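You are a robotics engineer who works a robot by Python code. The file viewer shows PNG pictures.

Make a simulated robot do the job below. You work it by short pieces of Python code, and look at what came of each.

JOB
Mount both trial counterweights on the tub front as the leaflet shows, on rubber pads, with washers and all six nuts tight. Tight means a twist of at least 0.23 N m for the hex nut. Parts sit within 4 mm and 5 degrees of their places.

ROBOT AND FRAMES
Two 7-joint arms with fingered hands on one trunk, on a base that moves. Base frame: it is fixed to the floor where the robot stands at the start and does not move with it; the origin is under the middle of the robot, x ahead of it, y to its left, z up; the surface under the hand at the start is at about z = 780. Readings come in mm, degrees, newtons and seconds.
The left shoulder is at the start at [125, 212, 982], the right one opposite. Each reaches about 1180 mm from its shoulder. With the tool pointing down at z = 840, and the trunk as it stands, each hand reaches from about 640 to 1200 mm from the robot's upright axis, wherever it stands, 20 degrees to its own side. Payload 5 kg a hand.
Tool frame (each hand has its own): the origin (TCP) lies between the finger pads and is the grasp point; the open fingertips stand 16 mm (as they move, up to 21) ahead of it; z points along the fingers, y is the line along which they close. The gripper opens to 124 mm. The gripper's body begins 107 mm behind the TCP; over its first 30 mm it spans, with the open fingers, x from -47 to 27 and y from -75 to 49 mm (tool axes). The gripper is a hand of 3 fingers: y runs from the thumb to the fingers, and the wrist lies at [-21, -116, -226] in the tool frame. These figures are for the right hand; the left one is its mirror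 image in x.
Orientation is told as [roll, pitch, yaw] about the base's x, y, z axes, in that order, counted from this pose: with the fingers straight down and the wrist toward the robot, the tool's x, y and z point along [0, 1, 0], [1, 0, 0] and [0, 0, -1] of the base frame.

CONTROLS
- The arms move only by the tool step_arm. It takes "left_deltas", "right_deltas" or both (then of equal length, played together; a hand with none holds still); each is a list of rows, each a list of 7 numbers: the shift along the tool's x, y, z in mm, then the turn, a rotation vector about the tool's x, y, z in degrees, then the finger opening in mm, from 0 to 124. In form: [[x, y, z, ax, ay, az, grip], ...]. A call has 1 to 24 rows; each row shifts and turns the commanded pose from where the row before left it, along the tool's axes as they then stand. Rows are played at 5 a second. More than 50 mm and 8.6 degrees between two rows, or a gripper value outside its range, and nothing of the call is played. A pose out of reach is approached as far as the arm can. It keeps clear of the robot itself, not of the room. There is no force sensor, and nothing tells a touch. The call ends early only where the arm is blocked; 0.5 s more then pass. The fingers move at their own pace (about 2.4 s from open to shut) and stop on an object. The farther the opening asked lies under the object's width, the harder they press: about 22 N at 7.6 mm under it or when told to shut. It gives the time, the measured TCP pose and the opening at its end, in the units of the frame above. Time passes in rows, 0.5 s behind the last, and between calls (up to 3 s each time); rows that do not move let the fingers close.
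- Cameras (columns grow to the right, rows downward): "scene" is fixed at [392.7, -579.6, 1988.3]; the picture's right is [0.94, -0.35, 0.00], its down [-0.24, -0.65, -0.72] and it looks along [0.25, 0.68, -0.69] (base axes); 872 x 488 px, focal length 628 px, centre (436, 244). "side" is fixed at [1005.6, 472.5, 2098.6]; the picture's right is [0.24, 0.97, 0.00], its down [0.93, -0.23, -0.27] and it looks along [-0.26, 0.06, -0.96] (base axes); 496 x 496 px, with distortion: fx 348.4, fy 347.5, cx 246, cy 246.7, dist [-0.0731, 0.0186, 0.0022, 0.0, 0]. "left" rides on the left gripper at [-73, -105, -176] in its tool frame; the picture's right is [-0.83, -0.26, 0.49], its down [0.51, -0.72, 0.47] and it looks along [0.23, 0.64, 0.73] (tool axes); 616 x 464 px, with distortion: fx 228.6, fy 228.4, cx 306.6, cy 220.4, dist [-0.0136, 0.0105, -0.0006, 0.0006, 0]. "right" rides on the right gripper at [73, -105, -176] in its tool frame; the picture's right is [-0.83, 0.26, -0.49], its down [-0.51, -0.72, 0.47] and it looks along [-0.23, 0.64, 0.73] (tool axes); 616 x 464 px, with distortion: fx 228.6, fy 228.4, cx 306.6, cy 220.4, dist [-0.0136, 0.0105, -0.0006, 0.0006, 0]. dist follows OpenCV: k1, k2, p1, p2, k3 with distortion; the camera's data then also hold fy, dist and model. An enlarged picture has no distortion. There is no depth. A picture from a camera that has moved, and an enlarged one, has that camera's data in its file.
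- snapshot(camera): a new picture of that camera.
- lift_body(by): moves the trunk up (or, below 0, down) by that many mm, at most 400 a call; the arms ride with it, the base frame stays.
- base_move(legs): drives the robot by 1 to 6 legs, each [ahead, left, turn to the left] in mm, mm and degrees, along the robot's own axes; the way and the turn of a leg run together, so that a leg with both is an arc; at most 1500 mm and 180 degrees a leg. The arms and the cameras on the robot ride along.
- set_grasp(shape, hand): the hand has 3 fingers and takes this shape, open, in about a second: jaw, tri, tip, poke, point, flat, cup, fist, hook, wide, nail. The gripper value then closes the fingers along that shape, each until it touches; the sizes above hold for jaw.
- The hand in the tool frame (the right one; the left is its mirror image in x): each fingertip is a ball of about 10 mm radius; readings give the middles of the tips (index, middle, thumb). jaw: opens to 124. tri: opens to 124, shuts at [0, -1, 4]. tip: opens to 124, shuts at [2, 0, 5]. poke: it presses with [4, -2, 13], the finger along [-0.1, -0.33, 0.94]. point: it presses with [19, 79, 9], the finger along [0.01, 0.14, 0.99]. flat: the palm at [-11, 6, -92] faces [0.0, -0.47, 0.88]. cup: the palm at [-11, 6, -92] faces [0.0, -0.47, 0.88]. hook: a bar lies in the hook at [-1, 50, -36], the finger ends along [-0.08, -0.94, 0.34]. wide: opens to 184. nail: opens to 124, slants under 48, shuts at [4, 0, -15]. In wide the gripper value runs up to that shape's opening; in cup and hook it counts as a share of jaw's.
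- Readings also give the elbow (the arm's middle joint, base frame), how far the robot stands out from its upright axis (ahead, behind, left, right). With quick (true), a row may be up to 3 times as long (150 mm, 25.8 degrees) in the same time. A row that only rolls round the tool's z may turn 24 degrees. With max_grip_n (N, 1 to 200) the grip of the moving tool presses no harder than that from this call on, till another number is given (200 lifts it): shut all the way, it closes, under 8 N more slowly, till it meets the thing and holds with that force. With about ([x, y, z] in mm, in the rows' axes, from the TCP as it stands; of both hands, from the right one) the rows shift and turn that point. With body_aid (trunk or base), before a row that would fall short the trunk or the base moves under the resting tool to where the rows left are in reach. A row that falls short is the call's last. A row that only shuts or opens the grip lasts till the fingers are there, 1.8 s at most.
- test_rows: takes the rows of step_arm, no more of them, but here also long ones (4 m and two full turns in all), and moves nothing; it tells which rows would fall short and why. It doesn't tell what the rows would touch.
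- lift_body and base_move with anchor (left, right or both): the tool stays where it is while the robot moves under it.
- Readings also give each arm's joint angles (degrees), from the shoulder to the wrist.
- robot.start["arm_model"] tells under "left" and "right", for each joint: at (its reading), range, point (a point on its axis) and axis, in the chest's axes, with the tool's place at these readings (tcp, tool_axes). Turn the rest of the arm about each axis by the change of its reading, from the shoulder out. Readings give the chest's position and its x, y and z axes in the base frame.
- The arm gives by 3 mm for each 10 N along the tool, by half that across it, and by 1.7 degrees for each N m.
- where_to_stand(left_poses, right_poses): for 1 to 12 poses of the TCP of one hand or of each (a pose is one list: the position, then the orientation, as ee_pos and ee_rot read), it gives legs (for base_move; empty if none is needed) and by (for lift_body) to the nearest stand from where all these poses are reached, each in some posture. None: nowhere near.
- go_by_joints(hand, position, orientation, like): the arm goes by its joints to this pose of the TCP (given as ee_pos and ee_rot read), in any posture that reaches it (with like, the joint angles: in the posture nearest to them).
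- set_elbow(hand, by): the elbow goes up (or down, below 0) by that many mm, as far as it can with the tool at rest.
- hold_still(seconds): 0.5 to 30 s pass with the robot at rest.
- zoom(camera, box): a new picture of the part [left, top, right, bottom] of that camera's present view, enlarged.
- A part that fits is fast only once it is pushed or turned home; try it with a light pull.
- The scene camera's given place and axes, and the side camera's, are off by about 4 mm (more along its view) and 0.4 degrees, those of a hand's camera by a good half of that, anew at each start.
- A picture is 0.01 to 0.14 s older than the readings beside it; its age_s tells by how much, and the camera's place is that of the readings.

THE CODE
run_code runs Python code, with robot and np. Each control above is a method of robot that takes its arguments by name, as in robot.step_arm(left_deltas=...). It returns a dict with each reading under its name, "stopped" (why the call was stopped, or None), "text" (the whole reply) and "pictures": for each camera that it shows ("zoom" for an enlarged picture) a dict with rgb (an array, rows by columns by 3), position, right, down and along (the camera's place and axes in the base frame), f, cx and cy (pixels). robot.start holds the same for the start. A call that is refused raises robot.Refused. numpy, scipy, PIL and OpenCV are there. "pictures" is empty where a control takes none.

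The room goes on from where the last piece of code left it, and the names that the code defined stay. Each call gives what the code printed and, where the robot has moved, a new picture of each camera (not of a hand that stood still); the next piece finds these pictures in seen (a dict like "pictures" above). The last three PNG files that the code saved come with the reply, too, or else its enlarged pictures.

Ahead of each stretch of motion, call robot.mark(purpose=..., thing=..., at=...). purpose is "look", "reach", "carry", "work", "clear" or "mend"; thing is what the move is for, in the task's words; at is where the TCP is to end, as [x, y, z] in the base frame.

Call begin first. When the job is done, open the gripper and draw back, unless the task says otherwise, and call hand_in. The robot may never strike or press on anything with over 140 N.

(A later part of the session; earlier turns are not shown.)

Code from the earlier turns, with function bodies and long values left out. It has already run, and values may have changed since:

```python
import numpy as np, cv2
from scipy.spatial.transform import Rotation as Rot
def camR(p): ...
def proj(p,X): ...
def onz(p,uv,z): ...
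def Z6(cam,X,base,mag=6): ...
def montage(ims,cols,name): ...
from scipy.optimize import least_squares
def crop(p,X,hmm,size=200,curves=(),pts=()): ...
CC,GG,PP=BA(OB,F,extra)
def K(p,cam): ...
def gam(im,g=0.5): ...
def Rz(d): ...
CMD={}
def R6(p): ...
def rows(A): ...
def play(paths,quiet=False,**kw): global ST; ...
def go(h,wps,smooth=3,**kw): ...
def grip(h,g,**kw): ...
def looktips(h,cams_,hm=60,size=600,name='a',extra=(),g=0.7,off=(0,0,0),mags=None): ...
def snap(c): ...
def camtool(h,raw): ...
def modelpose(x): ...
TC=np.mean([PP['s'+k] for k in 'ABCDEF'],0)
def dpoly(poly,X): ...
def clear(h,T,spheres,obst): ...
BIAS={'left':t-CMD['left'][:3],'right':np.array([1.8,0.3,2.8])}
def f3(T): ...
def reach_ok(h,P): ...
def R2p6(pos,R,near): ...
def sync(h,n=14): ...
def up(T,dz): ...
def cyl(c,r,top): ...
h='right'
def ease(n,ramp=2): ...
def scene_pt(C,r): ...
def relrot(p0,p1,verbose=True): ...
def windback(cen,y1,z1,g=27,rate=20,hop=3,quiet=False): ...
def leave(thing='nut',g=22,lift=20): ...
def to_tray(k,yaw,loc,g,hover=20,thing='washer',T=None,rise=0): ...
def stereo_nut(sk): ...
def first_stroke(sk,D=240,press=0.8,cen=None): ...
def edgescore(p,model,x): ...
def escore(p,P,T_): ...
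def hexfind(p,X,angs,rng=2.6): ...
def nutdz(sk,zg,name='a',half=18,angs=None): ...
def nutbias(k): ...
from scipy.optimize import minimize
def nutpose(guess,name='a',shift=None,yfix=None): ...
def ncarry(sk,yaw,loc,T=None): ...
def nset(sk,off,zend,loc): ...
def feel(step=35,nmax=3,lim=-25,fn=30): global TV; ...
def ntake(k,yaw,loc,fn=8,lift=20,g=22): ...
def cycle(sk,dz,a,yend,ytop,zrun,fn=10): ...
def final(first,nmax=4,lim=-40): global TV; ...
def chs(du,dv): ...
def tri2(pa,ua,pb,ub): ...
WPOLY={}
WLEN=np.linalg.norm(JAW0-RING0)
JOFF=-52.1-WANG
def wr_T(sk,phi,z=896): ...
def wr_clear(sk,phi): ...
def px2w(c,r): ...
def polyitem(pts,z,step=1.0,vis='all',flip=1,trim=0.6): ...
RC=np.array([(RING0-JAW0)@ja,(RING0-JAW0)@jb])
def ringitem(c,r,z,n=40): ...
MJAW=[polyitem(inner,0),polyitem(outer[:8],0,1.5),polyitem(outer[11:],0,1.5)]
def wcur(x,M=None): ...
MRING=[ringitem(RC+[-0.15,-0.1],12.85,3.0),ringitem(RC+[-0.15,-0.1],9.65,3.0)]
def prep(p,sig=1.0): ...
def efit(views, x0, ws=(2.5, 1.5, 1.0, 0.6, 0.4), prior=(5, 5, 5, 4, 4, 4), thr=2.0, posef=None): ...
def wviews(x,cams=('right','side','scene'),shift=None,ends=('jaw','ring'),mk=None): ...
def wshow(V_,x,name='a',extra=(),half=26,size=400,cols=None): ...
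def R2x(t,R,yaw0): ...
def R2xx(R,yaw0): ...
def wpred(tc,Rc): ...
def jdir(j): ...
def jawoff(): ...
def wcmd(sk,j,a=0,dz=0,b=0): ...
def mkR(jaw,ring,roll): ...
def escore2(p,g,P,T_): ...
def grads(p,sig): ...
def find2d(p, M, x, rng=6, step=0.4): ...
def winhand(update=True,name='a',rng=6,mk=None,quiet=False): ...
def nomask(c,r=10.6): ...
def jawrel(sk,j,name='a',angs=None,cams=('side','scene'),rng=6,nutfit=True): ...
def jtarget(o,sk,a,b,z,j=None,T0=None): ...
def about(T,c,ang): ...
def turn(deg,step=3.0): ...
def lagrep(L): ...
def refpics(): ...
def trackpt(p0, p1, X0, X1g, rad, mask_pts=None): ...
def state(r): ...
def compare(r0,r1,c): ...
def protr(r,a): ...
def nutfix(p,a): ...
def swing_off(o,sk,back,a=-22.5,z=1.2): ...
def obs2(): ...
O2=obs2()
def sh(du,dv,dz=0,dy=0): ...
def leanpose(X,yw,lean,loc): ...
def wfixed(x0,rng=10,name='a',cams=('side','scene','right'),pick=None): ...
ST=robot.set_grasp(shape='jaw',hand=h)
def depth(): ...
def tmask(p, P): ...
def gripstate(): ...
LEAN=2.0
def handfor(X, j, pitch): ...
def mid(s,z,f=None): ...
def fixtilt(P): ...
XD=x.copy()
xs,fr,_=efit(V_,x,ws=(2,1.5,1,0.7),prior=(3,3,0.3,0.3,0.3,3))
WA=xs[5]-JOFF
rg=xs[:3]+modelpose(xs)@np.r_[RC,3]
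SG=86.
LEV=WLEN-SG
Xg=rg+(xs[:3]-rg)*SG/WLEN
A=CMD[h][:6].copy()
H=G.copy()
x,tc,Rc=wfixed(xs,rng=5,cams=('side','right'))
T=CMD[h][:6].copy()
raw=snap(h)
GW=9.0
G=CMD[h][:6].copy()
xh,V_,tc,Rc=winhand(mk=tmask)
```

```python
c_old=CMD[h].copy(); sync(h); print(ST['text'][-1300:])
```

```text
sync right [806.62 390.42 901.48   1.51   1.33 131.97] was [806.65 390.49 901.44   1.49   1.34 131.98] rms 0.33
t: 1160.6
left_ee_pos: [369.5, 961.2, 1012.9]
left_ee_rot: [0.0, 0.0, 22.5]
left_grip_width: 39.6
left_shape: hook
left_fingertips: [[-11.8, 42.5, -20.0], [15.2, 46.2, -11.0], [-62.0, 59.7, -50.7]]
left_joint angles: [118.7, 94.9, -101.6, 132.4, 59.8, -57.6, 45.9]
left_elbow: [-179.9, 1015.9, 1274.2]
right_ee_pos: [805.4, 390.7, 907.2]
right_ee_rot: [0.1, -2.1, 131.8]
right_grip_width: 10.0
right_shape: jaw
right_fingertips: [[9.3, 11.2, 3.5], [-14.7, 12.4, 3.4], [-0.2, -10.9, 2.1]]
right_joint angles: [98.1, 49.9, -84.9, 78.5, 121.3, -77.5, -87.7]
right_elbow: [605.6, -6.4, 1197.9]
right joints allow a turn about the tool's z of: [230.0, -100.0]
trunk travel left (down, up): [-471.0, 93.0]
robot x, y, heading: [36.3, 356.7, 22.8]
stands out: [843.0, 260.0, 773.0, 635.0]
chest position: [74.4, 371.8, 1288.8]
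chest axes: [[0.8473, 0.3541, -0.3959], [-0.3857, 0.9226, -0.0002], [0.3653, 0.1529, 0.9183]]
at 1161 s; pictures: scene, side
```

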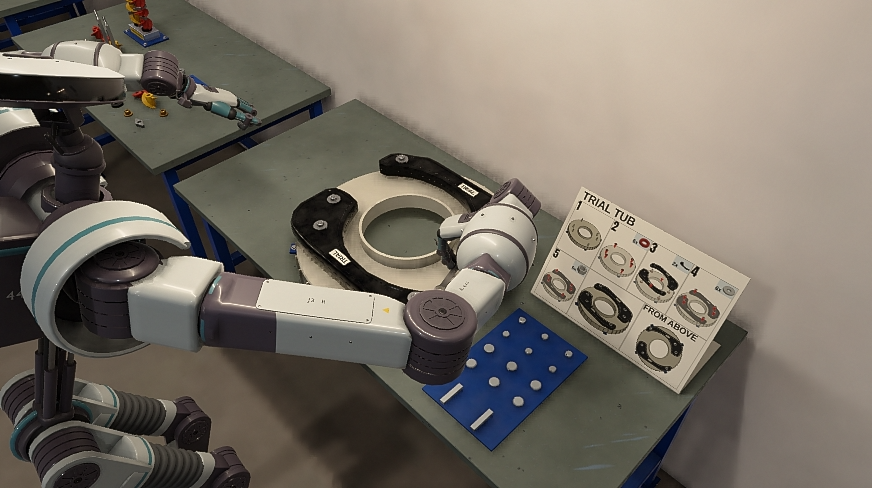

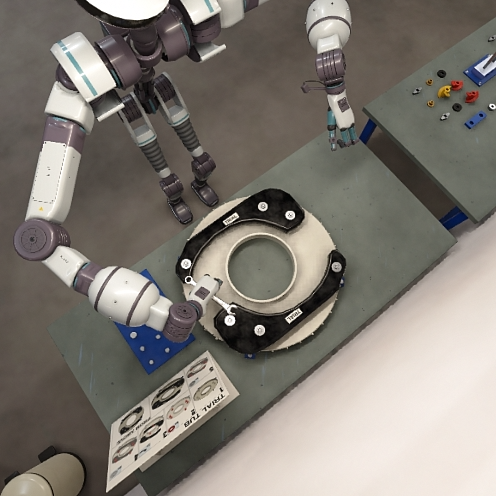

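```python
grip(h,28)
T=CMD[h][:6].copy(); T[2]=889.3
go(h,[(up(T,3),28,5),(T,28,2)],smooth=1)
raw=snap(h); tc,Rc=camtool(h,raw); WH=dict(t=Rc.T@(xs[:3]-tc),R=Rc.T@modelpose(np.r_[0,0,0,-0.45,0.5,xs[5]]))
xh,V_,tc,Rc=winhand(mk=tmask,name=None); gripstate()
grip(h,0,max_grip_n=6); xh,V_,tc,Rc=winhand(mk=tmask); gripstate()
looktips(h,['right'],hm=40,size=700,name='b',g=0.6)
```

```text
t 1161.5 right at [805.3  389.7  901.8    1.56   1.4  131.9 ] err [-1.32 -0.72  0.32  0.05  0.07 -0.07] grip 27.8 tips [[8.5, 23.9, 4.7], [-16.1, 24.0, 5.5], [0.0, -23.9, 2.5]] q [97.9, 49.8, -85.0, 78.4, 121.2, -77.3, -88.0] elbow [603.0, -6.0, 1194.5]
t 1162.6 right at [804.9  390.4  890.5    1.56   1.4  131.9 ] err [-1.72 -0.02  1.2   0.05  0.07 -0.07] grip 28.0 tips [[8.5, 23.9, 4.7], [-16.1, 24.0, 5.5], [0.0, -23.9, 2.5]] q [98.2, 49.6, -86.4, 77.9, 121.8, -76.3, -89.0] elbow [607.5, -4.2, 1195.4]
in hand: jaw [-104.12    1.05   -2.86] ring [84.51  1.96 -6.33] turn [ 0.36 -0.54  0.36] fit 0.86 [np.float64(0.89), np.float64(0.89)]
   handle mid below tip centres (index, middle, thumb) [-4.8 -5.6 -2.6] roll 2.5 pitch 0.1 swivel -0.2
t 1163.9 right at [805.1  389.9  890.2    1.56   1.4  131.9 ] err [-1.52 -0.52  0.9   0.05  0.07 -0.07] grip 0.0 tips [[9.1, 13.2, 6.0], [-16.4, 10.7, 5.6], [0.9, -15.8, 5.2]] q [98.2, 49.6, -86.4, 77.8, 121.8, -76.4, -89.0] elbow [607.5, -4.2, 1195.4]
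in hand: jaw [-104.95    0.83   -3.59] ring [83.67 -1.41 -6.86] turn [-0.93 -0.06 -0.94] fit 0.90 [np.float64(0.94), np.float64(0.99)]
   handle mid below tip centres (index, middle, thumb) [-6.8 -6.3 -5.9] roll 1.6 pitch 0.1 swivel 0.7
at 1164 s; pictures: scene, right, side, a.png, b.png
```

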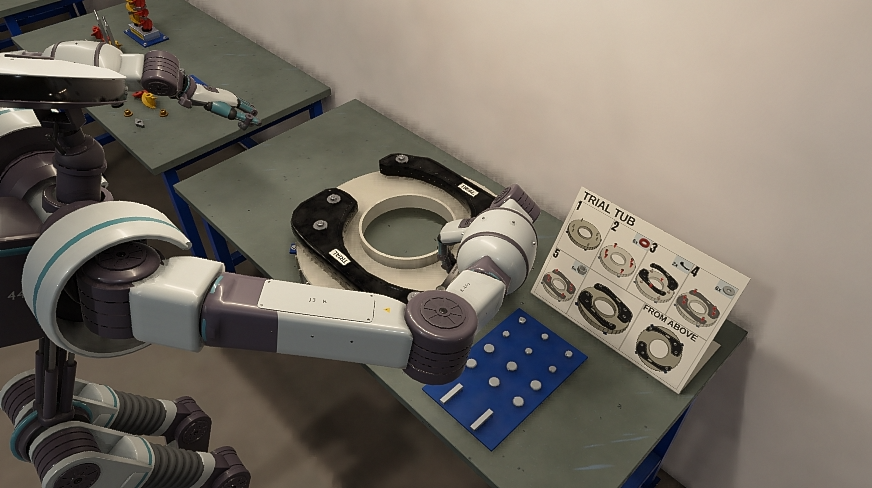

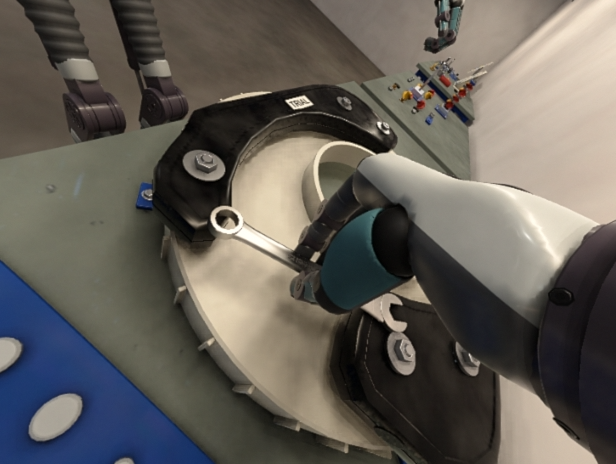

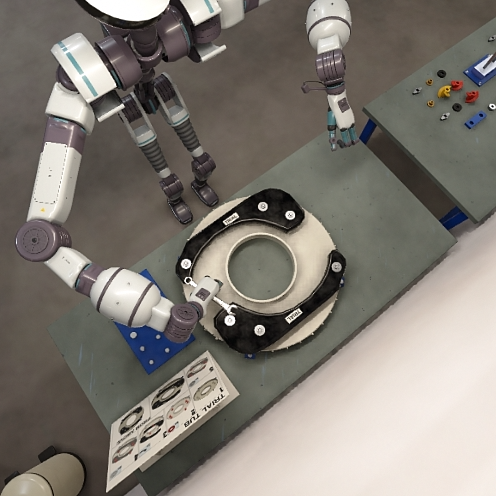

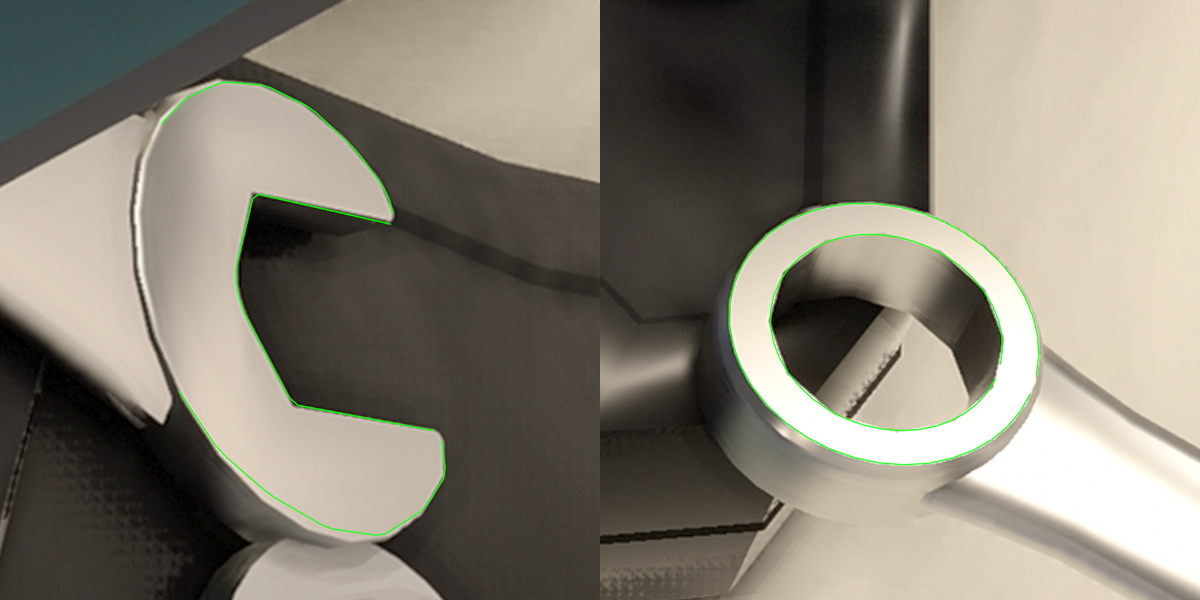

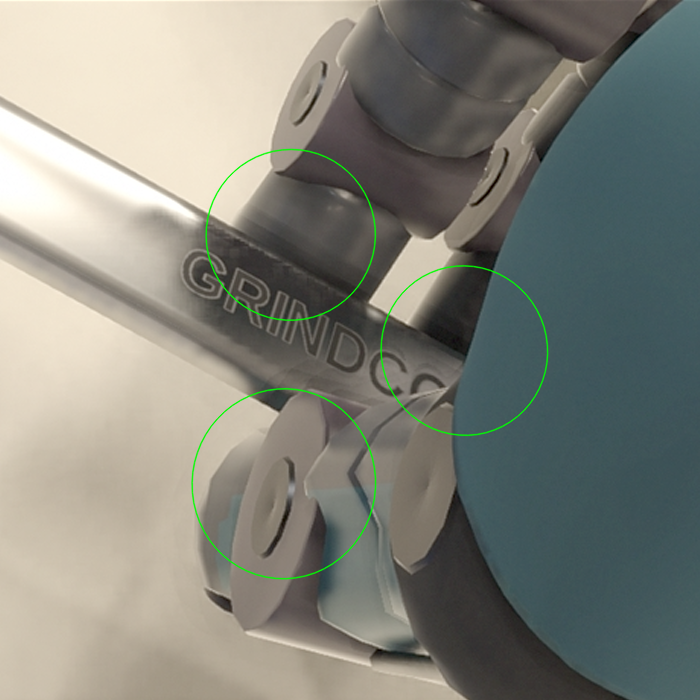

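```python
grip(h,0,max_grip_n=14); xh,V_,tc,Rc=winhand(mk=tmask,name=None); gripstate()
G=CMD[h][:6].copy(); go(h,[(up(G,8),0,3)],smooth=1)
xh,V_,tc,Rc=winhand(mk=tmask); gripstate()
looktips(h,['right'],hm=40,size=700,name='b',g=0.6)
```

```text
t 1164.5 right at [807.7  390.6  889.4    1.5    1.48 131.9 ] err [ 1.08  0.18  0.1  -0.02  0.15 -0.06] grip 0.0 tips [[9.4, 4.5, 3.6], [-15.6, 2.6, 3.2], [0.2, -2.5, 0.5]] q [98.2, 49.6, -86.5, 77.8, 121.8, -76.4, -89.0] elbow [606.0, -3.1, 1192.2]
in hand: jaw [-105.97    5.81   -0.8 ] ring [ 80.91 -12.17 -19.46] turn [ 3.73  4.49 -5.02] fit 0.27 [np.float64(0.3), np.float64(0.59)]
   handle mid below tip centres (index, middle, thumb) [-4.4 -3.9 -1.2] roll 1.6 pitch 0.1 swivel 0.7
t 1165.4 right at [806.9  389.5  897.     1.5    1.47 131.8 ] err [ 0.28 -0.92 -0.3  -0.01  0.14 -0.16] grip 0.0 tips [[8.8, 2.9, 3.3], [-15.3, 3.6, 3.7], [-1.1, 1.6, -1.7]] q [98.5, 49.8, -86.1, 78.2, 121.7, -76.8, -88.5] elbow [605.0, -6.4, 1195.4]
in hand: jaw [-108.34    4.13   -0.57] ring [80.25 -0.14 -3.29] turn [-0.1  -0.16 -0.61] fit 0.27 [np.float64(0.37), np.float64(0.31)]
   handle mid below tip centres (index, middle, thumb) [-4.1 -4.4  1. ] roll 1.6 pitch 0.1 swivel 0.7
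at 1165 s; pictures: scene, right, side, a.png, b.png
```

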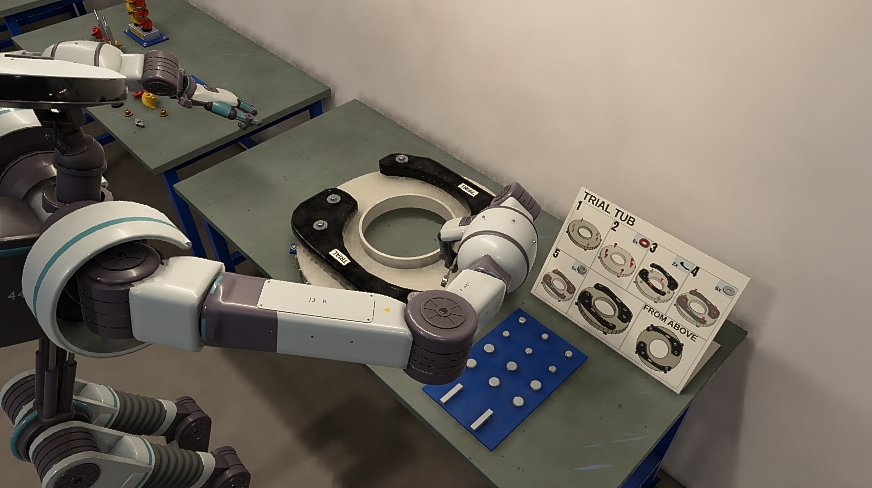

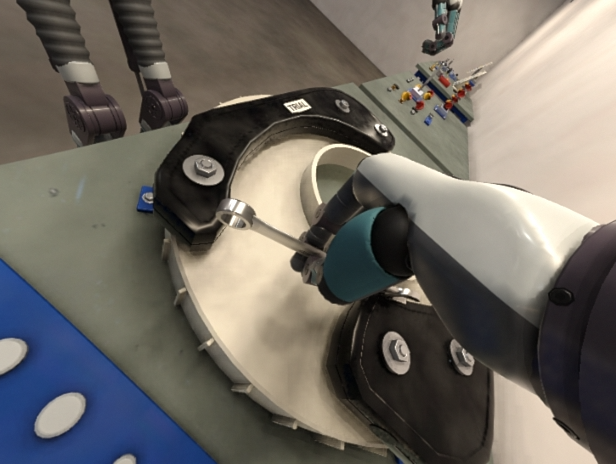

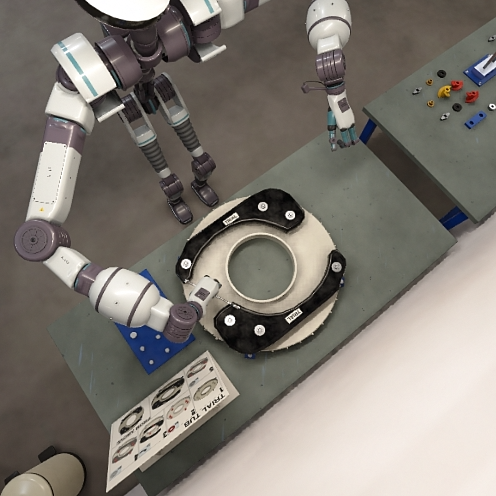

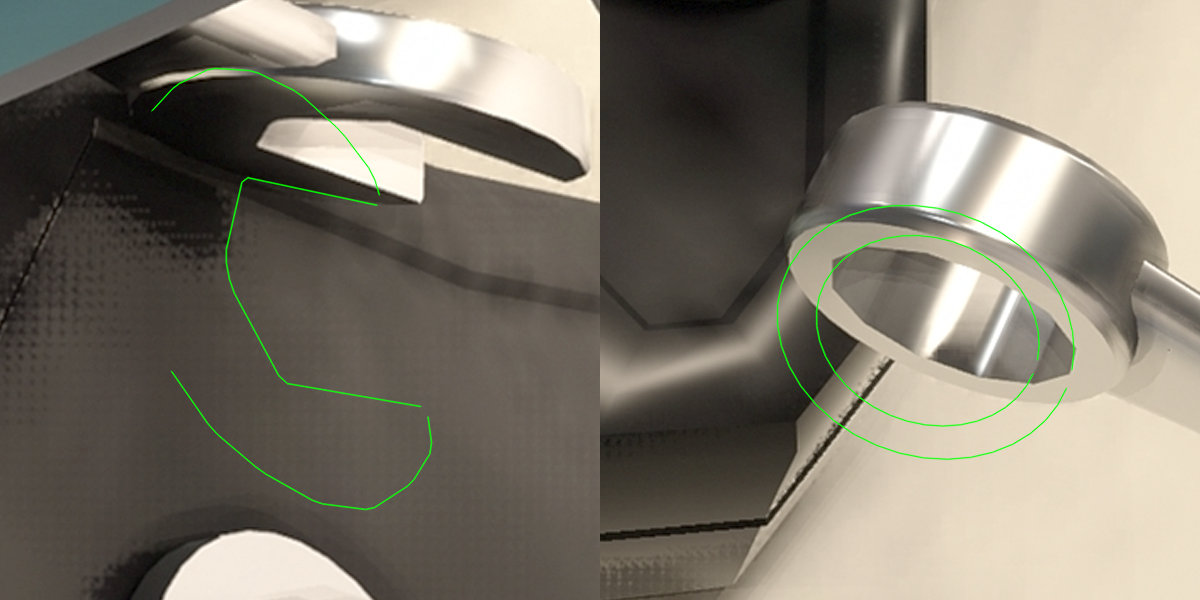

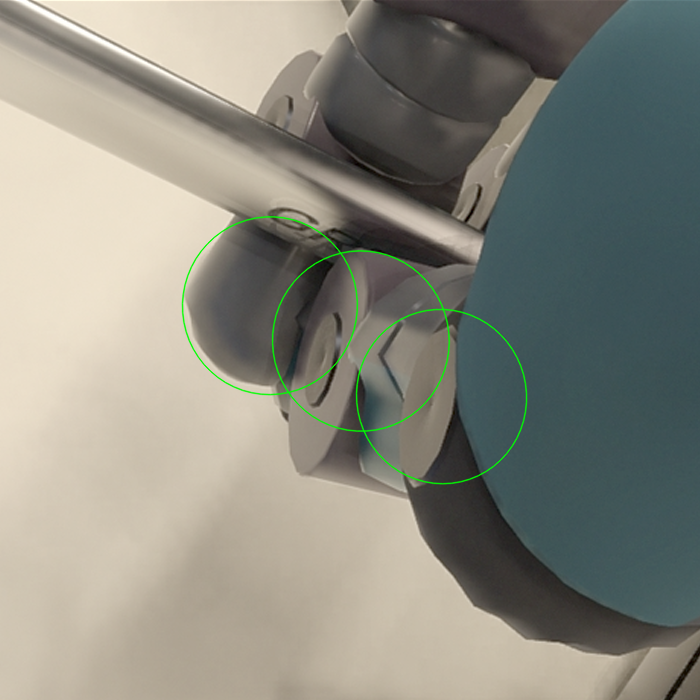

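```python
raw=snap(h); tc,Rc=camtool(h,raw); base=K(raw,h); bsd=K(snap('side'),'side')
AXW=np.r_[-RC,0]/WLEN; MID=np.array([0,0,-3.3])
def shiftM(M,dz): return [dict(m,P=m['P']+[0,0,dz]) for m in M]
MJB=shiftM(MJAW,-6.6); MRT=shiftM(MRING,-0.85); MRB=shiftM(MRING,-11.75)
def pose6(v):  # tool-frame: jaw mid-plane centre, then roll about the handle, pitch, swivel
    R=Rc@Rot.from_rotvec([0,np.radians(v[4]),0]).as_matrix()@Rot.from_rotvec([0,0,np.radians(v[5])]).as_matrix()@Rot.from_rotvec([np.radians(v[3]),0,0]).as_matrix()@RW0
    return tc+Rc@v[:3]-R@MID,R
RW0=mkR(np.array([-104.,0,0]),[84.6,0,-3],0)
Xj=tc+Rc@[-108,12,-12]; Xr=tc+Rc@[80,8,-12]
pj=K(Z6(h,Xj,base,6),h); pr_=K(Z6(h,Xr,base,6),h); sj=K(Z6('side',Xj,bsd,6),'side'); sr=K(Z6('side',Xr,bsd,6),'side')
montage([gam(crop(p,X,30,600)[0],0.7) for p,X in((pj,Xj),(pr_,Xr),(sj,Xj),(sr,Xr))],2,'a')
```

```text
at 1165 s; pictures: a.png
```

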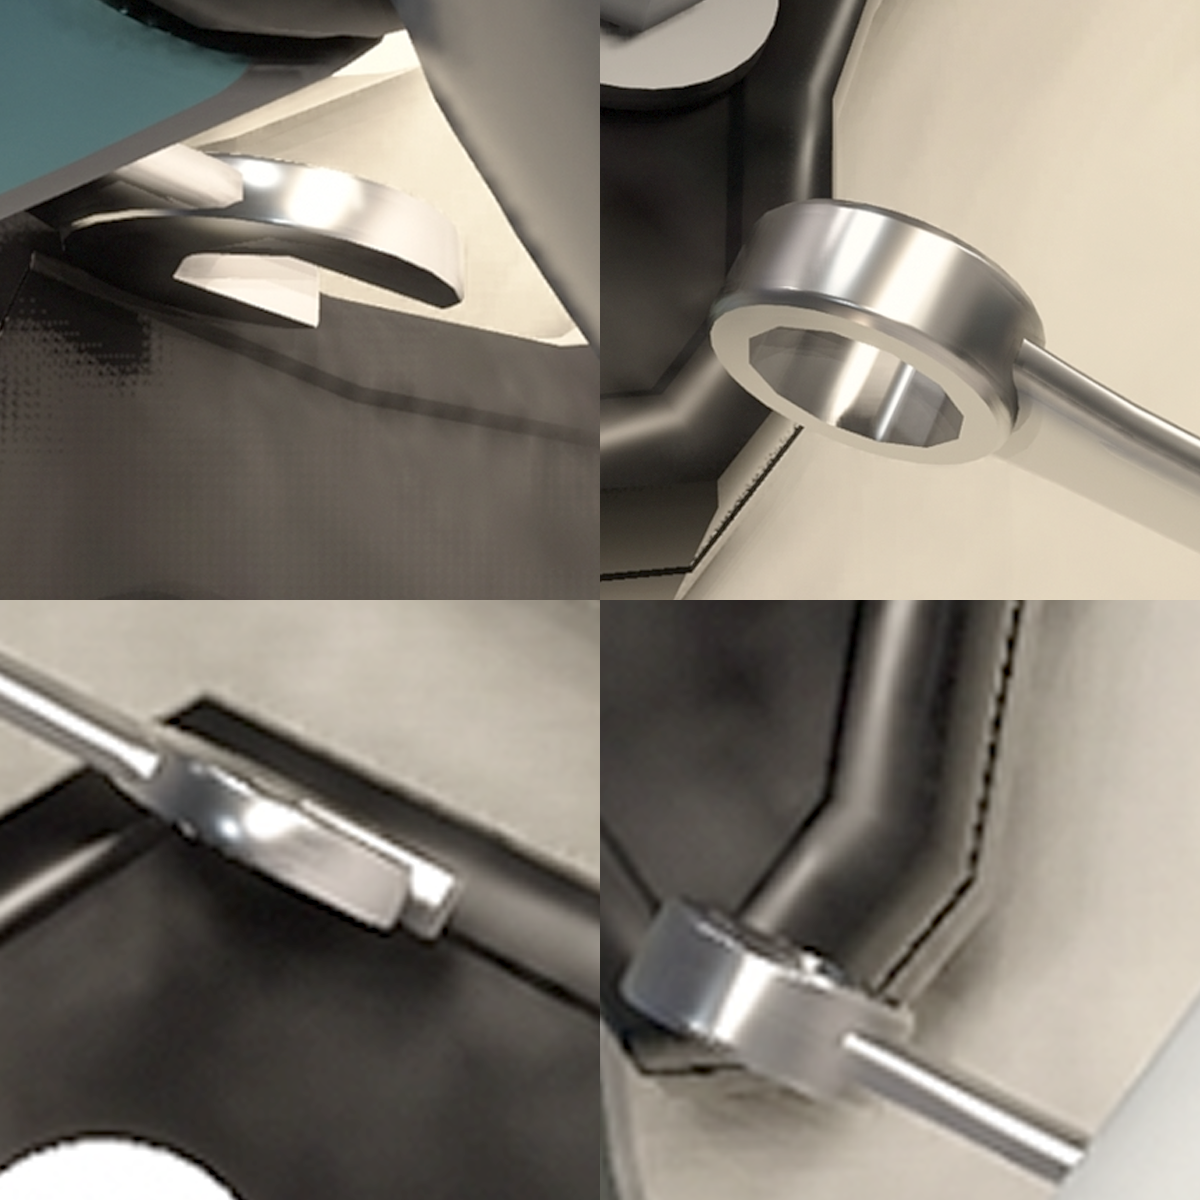

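```python
def v2x(v):
    t,R=pose6(v); return t,R
best=None
for roll in(-100,100):
    t,R=pose6(np.array([-106,11,-12,roll,0,0.])); print(roll,'top normal in tool',(Rc.T@R[:,2]).round(2))
roll=-100 if (Rc.T@pose6(np.array([-106,11,-12,-100,0,0.]))[1][:,2])[1]<0 else 100
gj,gr_=grads(pj,2.0),grads(pr_,2.0)
def pts(M): return np.vstack([m['P'] for m in M]),np.vstack([m['N'] for m in M])
Pj,Nj=pts(MJAW); Pr,Nr=pts(MRT); Pjb,Njb=pts([shiftM(MJAW,-6.6)[1]])
def scv(v):
    t,R=pose6(v); return -(escore2(pj,gj,Pj@R.T+t,np.cross(Nj@R.T,R[:,2])).mean()+escore2(pr_,gr_,Pr@R.T+t,np.cross(Nr@R.T,R[:,2])).mean())
def px(p,X,hm,size,u,v):  # crop pixel -> picture pixel
    c=proj(p,X)[0]; s=hm*p['f']/((X-p['position'])@camR(p)[2])/(size/2); return c+(np.array([u,v])-size/2)*s
obs=[(pr_,px(pr_,Xr,30,600,258,386),np.r_[RC,2.15]),(pj,px(pj,Xj,30,600,455,306),np.array([12.8,8.8,0])),(pj,px(pj,Xj,30,600,317,326),np.array([12.8,-8.8,0])),
     (sr,px(sr,Xr,30,600,140,402),np.r_[RC,-3.3]+13.5*np.array([0.245,0.97,0])),(sj,px(sj,Xj,30,600,435,305),np.array([12.8,-8.8,-3.3]))]
def res(v):
    t,R=pose6(v); return np.concatenate([(proj(p,t+R@l)[0]-u)*((t-p['position'])@camR(p)[2])/p['f']*(1 if p is pj or p is pr_ else 0.5) for p,u,l in obs])
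so=least_squares(res,np.array([-106,11,-12,roll,0,0.])); v=so.x; print(v.round(1),so.fun.round(1))
r_=minimize(scv,v,method='Nelder-Mead',options=dict(initial_simplex=v+np.vstack([np.zeros(6),np.diag([0.7,0.7,0.7,3,0.4,0.4])]))); v=r_.x; print(v.round(1),r_.fun)
t,R=pose6(v); cv=[m['P']@R.T+t for m in MJAW+MRT+MJB+MRB]
montage([gam(crop(p,X,30,500,cv)[0],0.7) for p,X in((pj,Xj),(pr_,Xr),(sj,Xj),(sr,Xr))],2,'a')
print('jaw mid',t+R@MID,'ring mid',t+R@np.r_[RC,-3.3],'top normal',R[:,2])
```

```text
-100 top normal in tool [-0.   -0.98  0.17]
100 top normal in tool [-0.    0.98  0.17]
[-106.4   17.   -10.9  -95.1    6.4   -8.1] [-0.3 -0.4 -0.5 -0.2  0.6  0.2  0.3  0.9  0.5  0.3]
[-106.6   17.4   -9.3  -97.4    6.9   -8.3] -1.7853859980909723
jaw mid [874.05 474.1  906.28] ring mid [754.65 329.66 927.86] top normal [ 0.74 -0.64 -0.18]
at 1165 s; pictures: a.png
```

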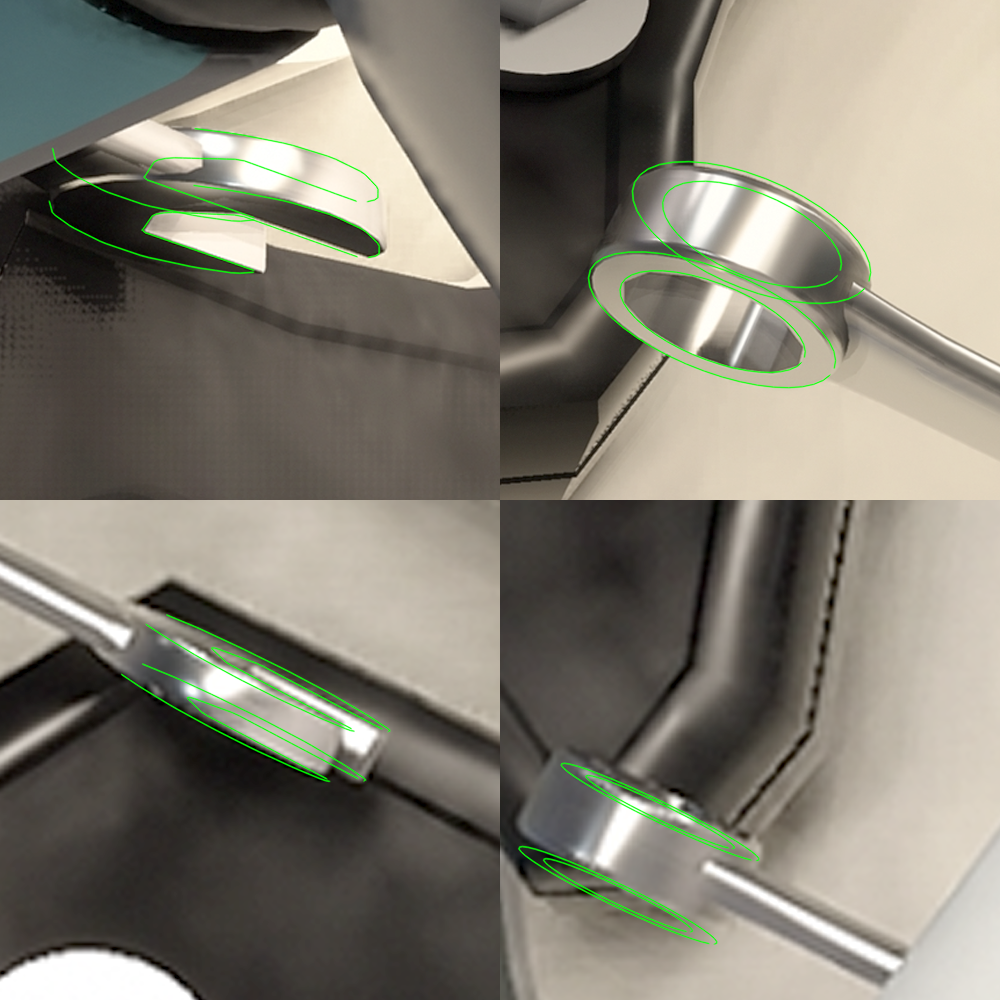

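```python
from scipy.spatial.transform import Slerp
t,R=pose6(v); jm=Rc.T@(t+R@MID-tc); rm=Rc.T@(t+R@np.r_[RC,-3.3]-tc); nt=Rc.T@R[:,2]; e_t=(rm-jm)/WLEN; gp=jm+e_t*(0-jm[0])/e_t[0]; sj_=np.linalg.norm(gp-jm); print(gp,sj_)
JM=np.array([875.0,443.6,903.4]); RM=np.array([729.7,323.6,901.0]); e_w=(RM-JM)/np.linalg.norm(RM-JM)
ny=jdir(130); n_w=-np.cos(np.radians(35))*ny+np.sin(np.radians(35))*np.array([0,0,1.])
Rt=Rot.align_vectors([e_w,n_w],[e_t,nt],weights=[1e3,1])[0].as_matrix()
Ra=R6(CMD[h][:6]); ga=CMD[h][:3]+Ra@gp; gb=JM+e_w*sj_-(tc-CMD[h][:3]); print('turn',np.degrees(Rot.from_matrix(Rt@Ra.T).magnitude()),ga,gb)
def posepath(Ra,Rb,ga,gb,gp,n,g,lift=0,yaw=None):
    sl=Slerp([0,1],Rot.from_matrix([Ra,Rb])); out=[]; yaw=CMD[h][5] if yaw is None else yaw
    for i,s in enumerate(np.linspace(0,1,n+1)):
        u=s*s*(3-2*s)*0.6+0.4*s; R=sl(u).as_matrix(); c=ga+(gb-ga)*u+[0,0,lift*np.sin(np.pi*u)]; q=R2p6(c-R@gp,R,yaw); yaw=q[5]; out.append(np.r_[q,g if np.isscalar(g) else g[i]])
    return np.array(out)
P=posepath(Ra,Rt,ga,gb,gp,14,0,lift=4); print(P[[0,7,-1]].round(1)); print(np.abs(R6(P[-1,:6])-Rt).max())
O2['collar']=lambda X:np.hypot(max(abs(np.linalg.norm(X[:2]-TC[:2])-124.5)-4,0),max(X[2]-874.5,0))
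for k in 'ABCDEF': O2['nut'+k]=cyl(PP['s'+k],12,901)
def jawsph(g):
    d=g/2+10 if g>0 else 4
    return [(8,d,5,10),(-16,d,5,10),(0,-d-1,3,10),(8,d+18,-11,12),(-16,d+18,-11,12),(6,0.6*d+52,-50,14),(-18,0.6*d+52,-50,14),(5,50,-100,16),(-20,50,-100,16),(0,-d-12,-20,13),(-3,-0.6*d-38,-50,16),(-10,-45,-90,26),(-8,10,-105,36),(-15,-35,-130,40)]
print(min((clear(h,q[:6],jawsph(0),O2) for q in P),key=lambda c:c[0]),clear(h,P[-1,:6],jawsph(46),O2))
print(robot.test_rows(right_deltas=rows(P))['text'][:400])
```

```text
[  0.     1.74 -22.17] 108.4632195617264
turn 46.63844619816065 [805.97 391.13 919.52] [791.99 374.62 902.85]
[[806.6 390.4 897.3   1.5   1.3 132.    0. ]
 [806.3 376.8 895.1 -12.7 -16.8 128.    0. ]
 [804.4 363.6 888.1 -28.1 -33.8 123.6   0. ]]
3.3306690738754696e-16
(np.float64(25.5), 'collar', (-18, 54.4, -50)) (np.float64(9.1), 'tub', (8, 51.0, -11))
every row is in reach
right fingertips at the last pose, as now bent (base frame): [[798.0, 358.0, 882.0], [817.0, 374.0, 887.0], [805.0, 366.0, 888.0]]
at 1165 s; pictures: scene, side
```

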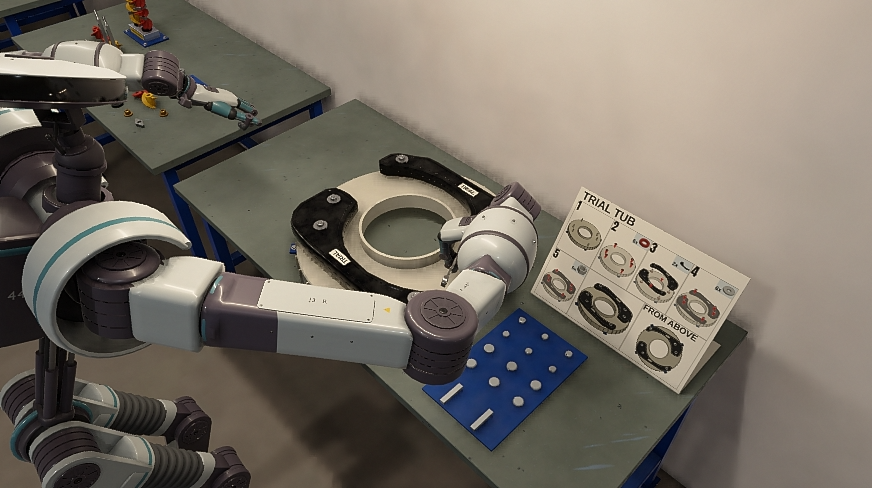

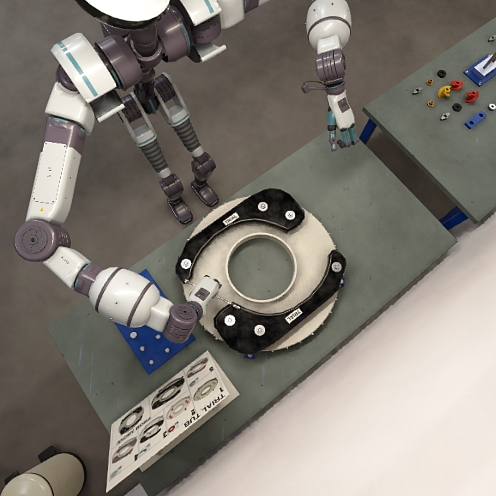

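```python
robot.mark(purpose='mend',thing='wrench',at=f3(P[-1]))
play({h:P})
raw=snap(h); tc,Rc=camtool(h,raw); base=K(raw,h); bsd=K(snap('side'),'side'); bsc=K(snap('scene'),'scene')
t,R=pose6(v); Xj=t+R@MID; Xr=t+R@np.r_[RC,-3.3]; print(Xj,Xr)
cv=[m['P']@R.T+t for m in MJAW+MRT+MJB+MRB]
ims=[]
for X in(Xj,Xr):
    for c,b in((h,base),('side',bsd),('scene',bsc)): ims.append(gam(crop(K(Z6(c,X,b,5 if c==h else 6),c),X,38,500,cv)[0],0.7))
montage(ims,3,'a')
```

```text
t 1168.7 right at [804.4  363.5  889.2  -28.14 -33.81 123.53] err [-0.02 -0.11  1.15  0.01 -0.04 -0.1 ] grip 0.0 tips [[8.0, -0.2, 1.9], [-15.8, 3.0, 3.3], [-2.3, 5.2, -1.9]] q [108.6, 50.6, -101.5, 104.0, 70.6, -71.0, -46.8] elbow [610.7, -9.4, 1243.0]
[875.85 442.21 903.99] [730.3  322.23 901.35]
at 1169 s; pictures: scene, right, side, a.png
```

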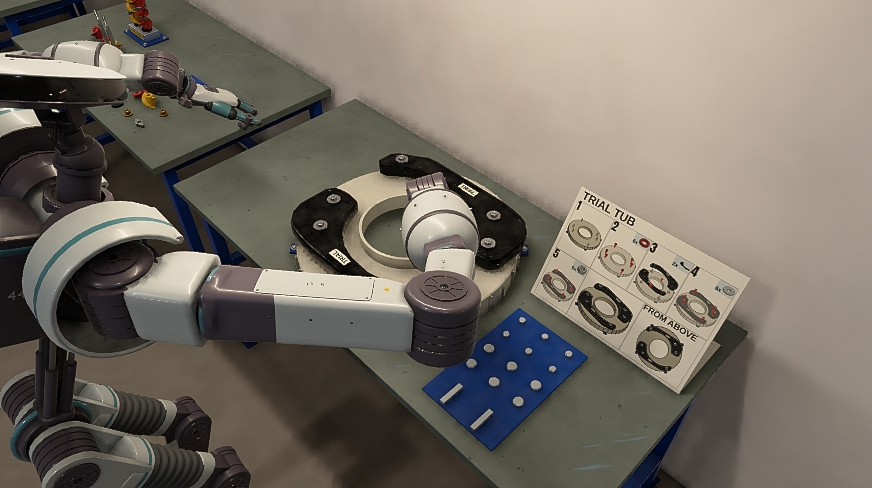

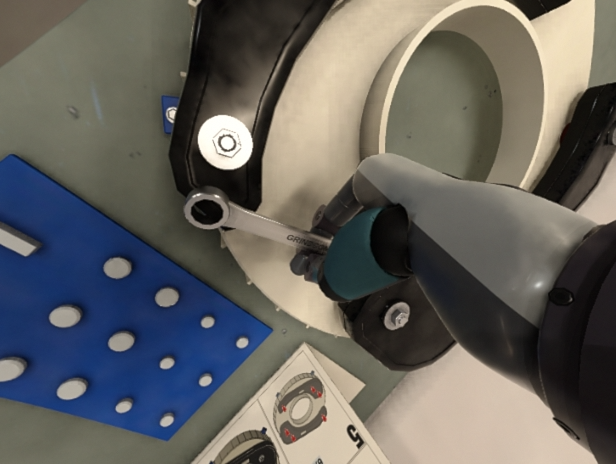

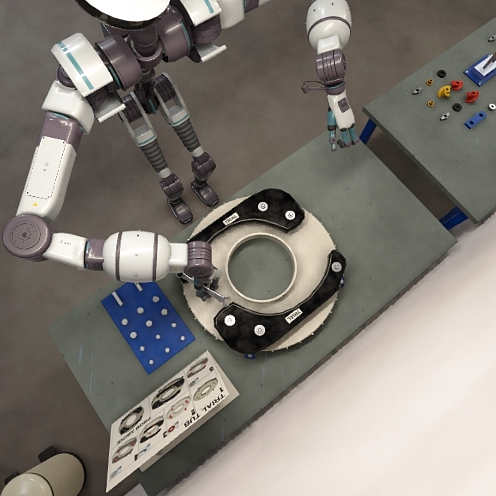

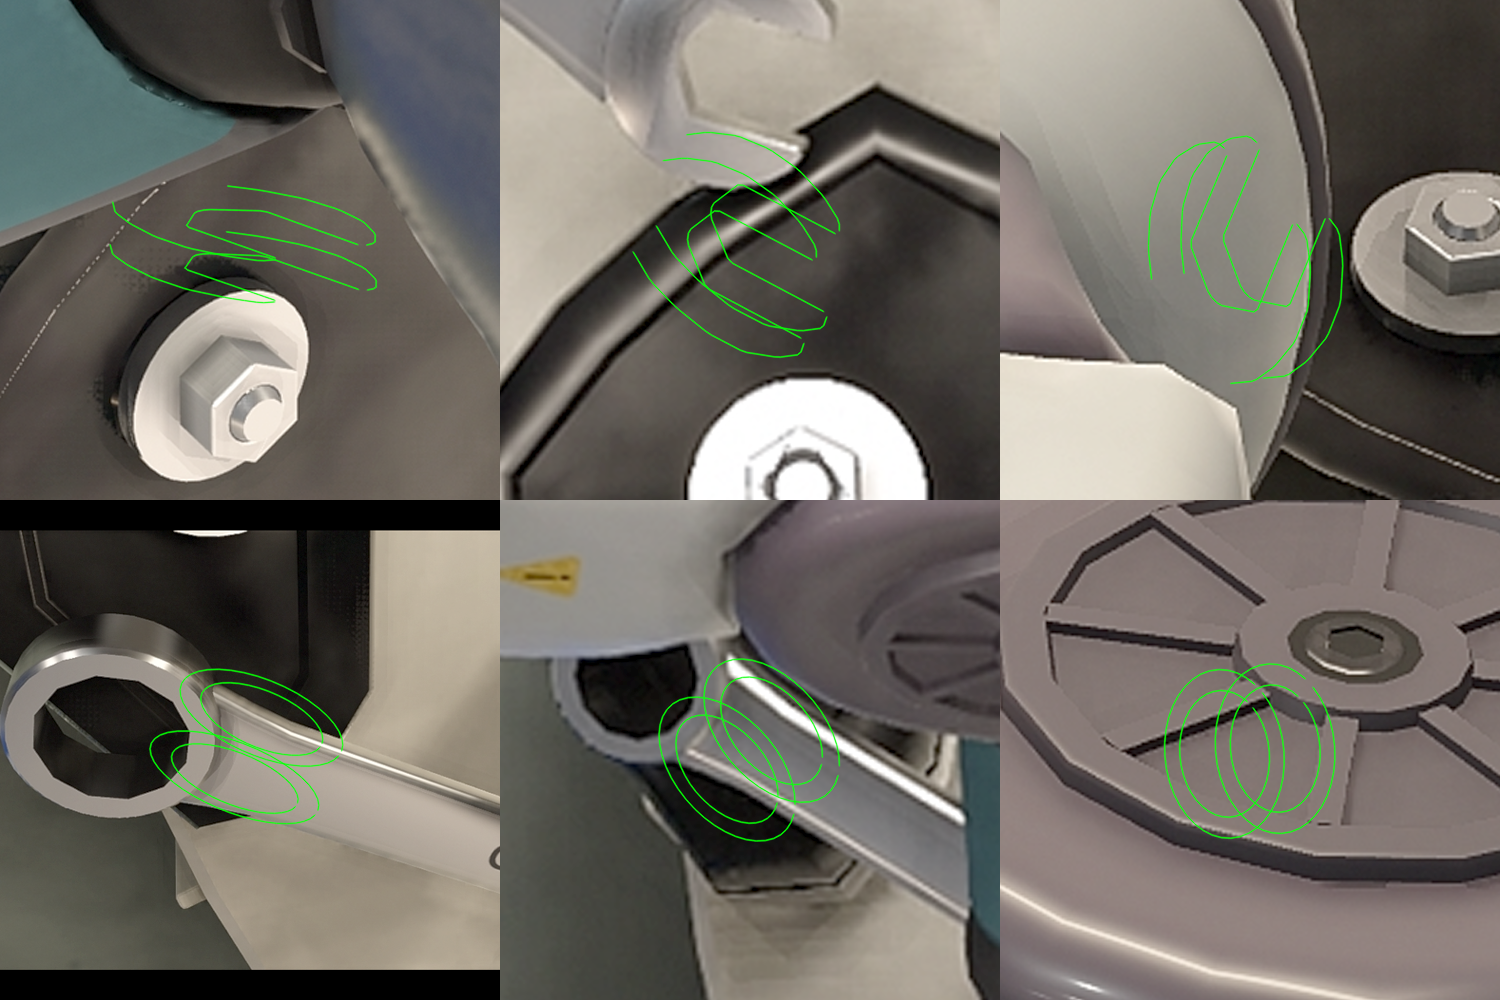

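```python
pj_=K(Z6('side',Xj,bsd,6),'side'); pr2=K(Z6('side',Xr,bsd,6),'side'); ph=K(Z6(h,Xr,base,3),h)
ur=px(pr2,Xr,38,500,124,192); uj=px(pj_,Xj,38,500,225,75)
Xring,e_=tri2(pr2,ur,base,np.array([205.5,209.5])); Xjaw=np.array(onz(pj_,uj,897)).reshape(-1); print(Xring,e_,Xjaw,np.linalg.norm(Xring-Xjaw))
ax=np.degrees(np.arctan2(*(Xjaw-Xring)[1::-1])); x0=np.r_[Xring[:2]+WLEN*jdir(ax)[:2],Xring[2]-3,0,0,ax+JOFF]
V_,raw=wviews(x0,cams=('side','right')); V_=[q for q in V_ if not(q[0]['cam']==h and q[1] is MJAW)]
V_=[(q[0],MRT if q[1] is MRING else q[1],q[2],q[3]) for q in V_]
x,fr,info=efit(V_,x0,ws=(5,4,3,2,1.5,1,0.7,0.5),prior=(8,8,8,12,12,4)); R=modelpose(x); print(x,fr,info,'ring',x[:3]+R@np.r_[RC,2.15],'normal',R[:,2])
wshow(V_,x,cols=3,half=35,size=600); print('in tool jaw',Rc.T@(x[:3]+R@MID-tc),'ring',Rc.T@(x[:3]+R@np.r_[RC,-3.3]-tc),'n',Rc.T@R[:,2])
looktips(h,['right'],hm=45,size=700,name='b',g=0.6)
```

```text
[718.19 305.91 906.86] 0.3154195118880017 [848.23 444.37 897.  ] 190.20595082787065
[847.12 444.72 895.68   9.39  16.71  60.38] 0.6484375 [(77, 96), (38, 80), (78, 80)] ring [719.44 306.93 913.17] normal [ 0.29 -0.16  0.94]
in tool jaw [-83.21  37.28 -18.23] ring [ 95.73 -19.51 -36.72] n [-0.31 -0.83 -0.46]
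at 1169 s; pictures: a.png, b.png
```

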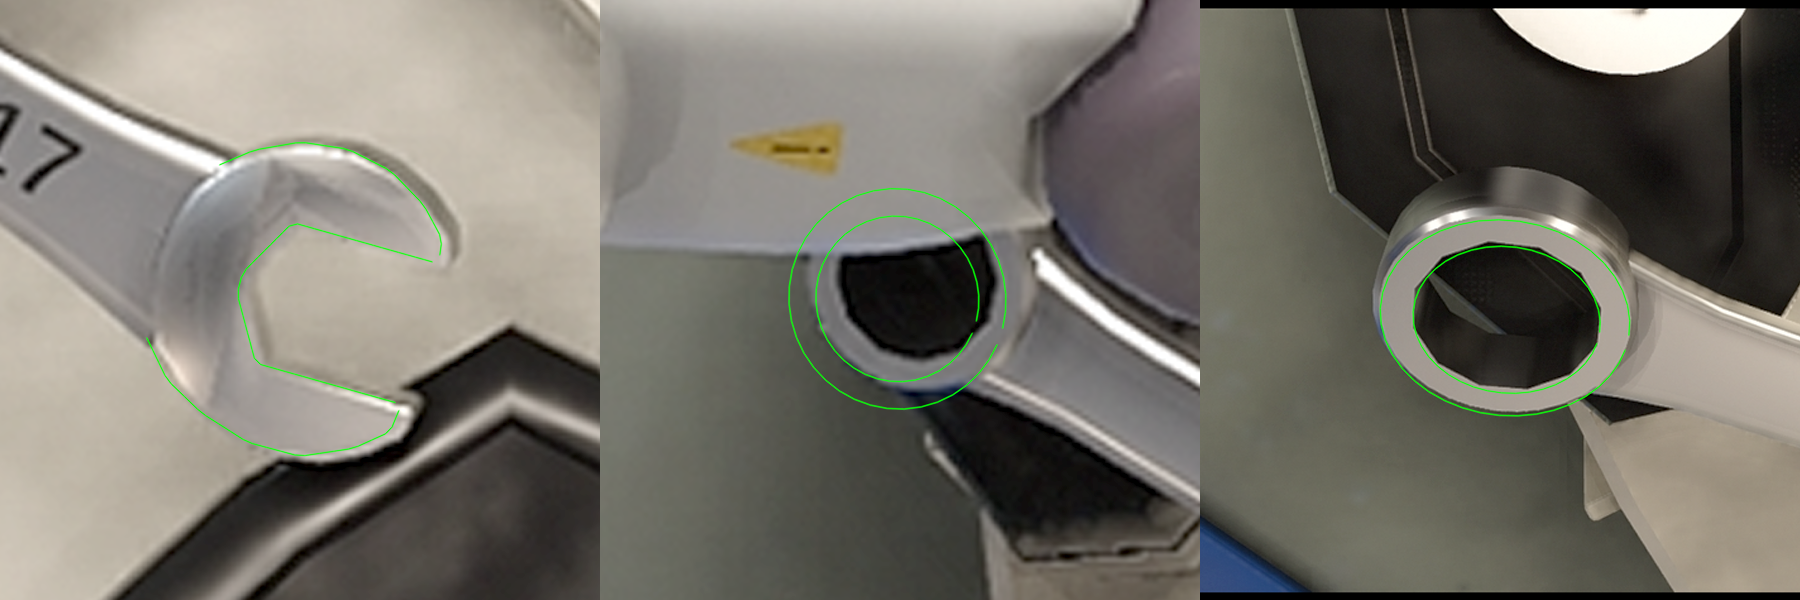

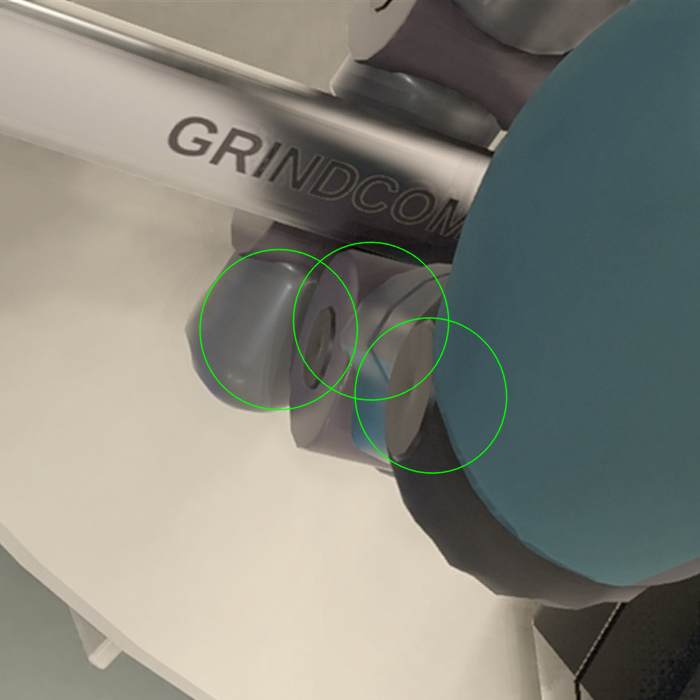

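```python
Ra=R6(CMD[h][:6]); gp2=np.array([0,10,-26.]); ga=CMD[h][:3]+Ra@gp2
Rb=Rz(-4)@Ra; gb=ga+[13,13.5,0.5]
P1=posepath(Ra,Rb,ga,gb,gp2,8,0,lift=1.5); P2=posepath(Rb,Rb,gb,gb+[0,0,-11],gp2,5,0,yaw=P1[-1,5]); P=np.vstack([P1,P2[1:]])
print(min((clear(h,q[:6],jawsph(0),O2) for q in P),key=lambda c:c[0])); reach_ok(h,P); play({h:P})
x0=np.r_[866,454,893.3,0,0,43+JOFF]
x,tc,Rc=wfixed(x0,rng=12,cams=('side','right')); R=modelpose(x); XR=x[:3]+R@np.r_[RC,3]
print('inside by',-dpoly(WPOLY['near'],XR),-dpoly(WPOLY['far'],x))
```

```text
(np.float64(11.4), 'collar', (-18, 54.4, -50))
t 1171.6 right at [815.5  375.7  876.9  -30.38 -32.07 119.97] err [-0.61 -0.25 -0.65  0.05 -0.35  0.34] grip 0.0 tips [[9.9, 0.1, 2.0], [-15.4, 0.1, 3.4], [-2.5, 6.9, -2.3]] q [107.3, 47.9, -101.0, 100.4, 70.1, -71.5, -43.7] elbow [619.2, 9.9, 1234.0]
   side jaw 0.47 [ 8.7  9.8 -1.2]
   side ring 0.49 [10.  -5.5 -1.6]
   right jaw 0.34 [ 8.3 -8.9  2.7]
   right ring 0.38 [-1.8 11.4 -2. ]
wrench [866.   454.   893.3    0.     0.    57.17] ring [728.04 325.35 896.3 ] fit 0.00 in tool jaw [-86.9  27.2 -24.3] ring [ 95.3 -20.8 -34. ]
inside by 18.049964547932753 10.027735292006497
at 1172 s; pictures: scene, right, side, a.png
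```

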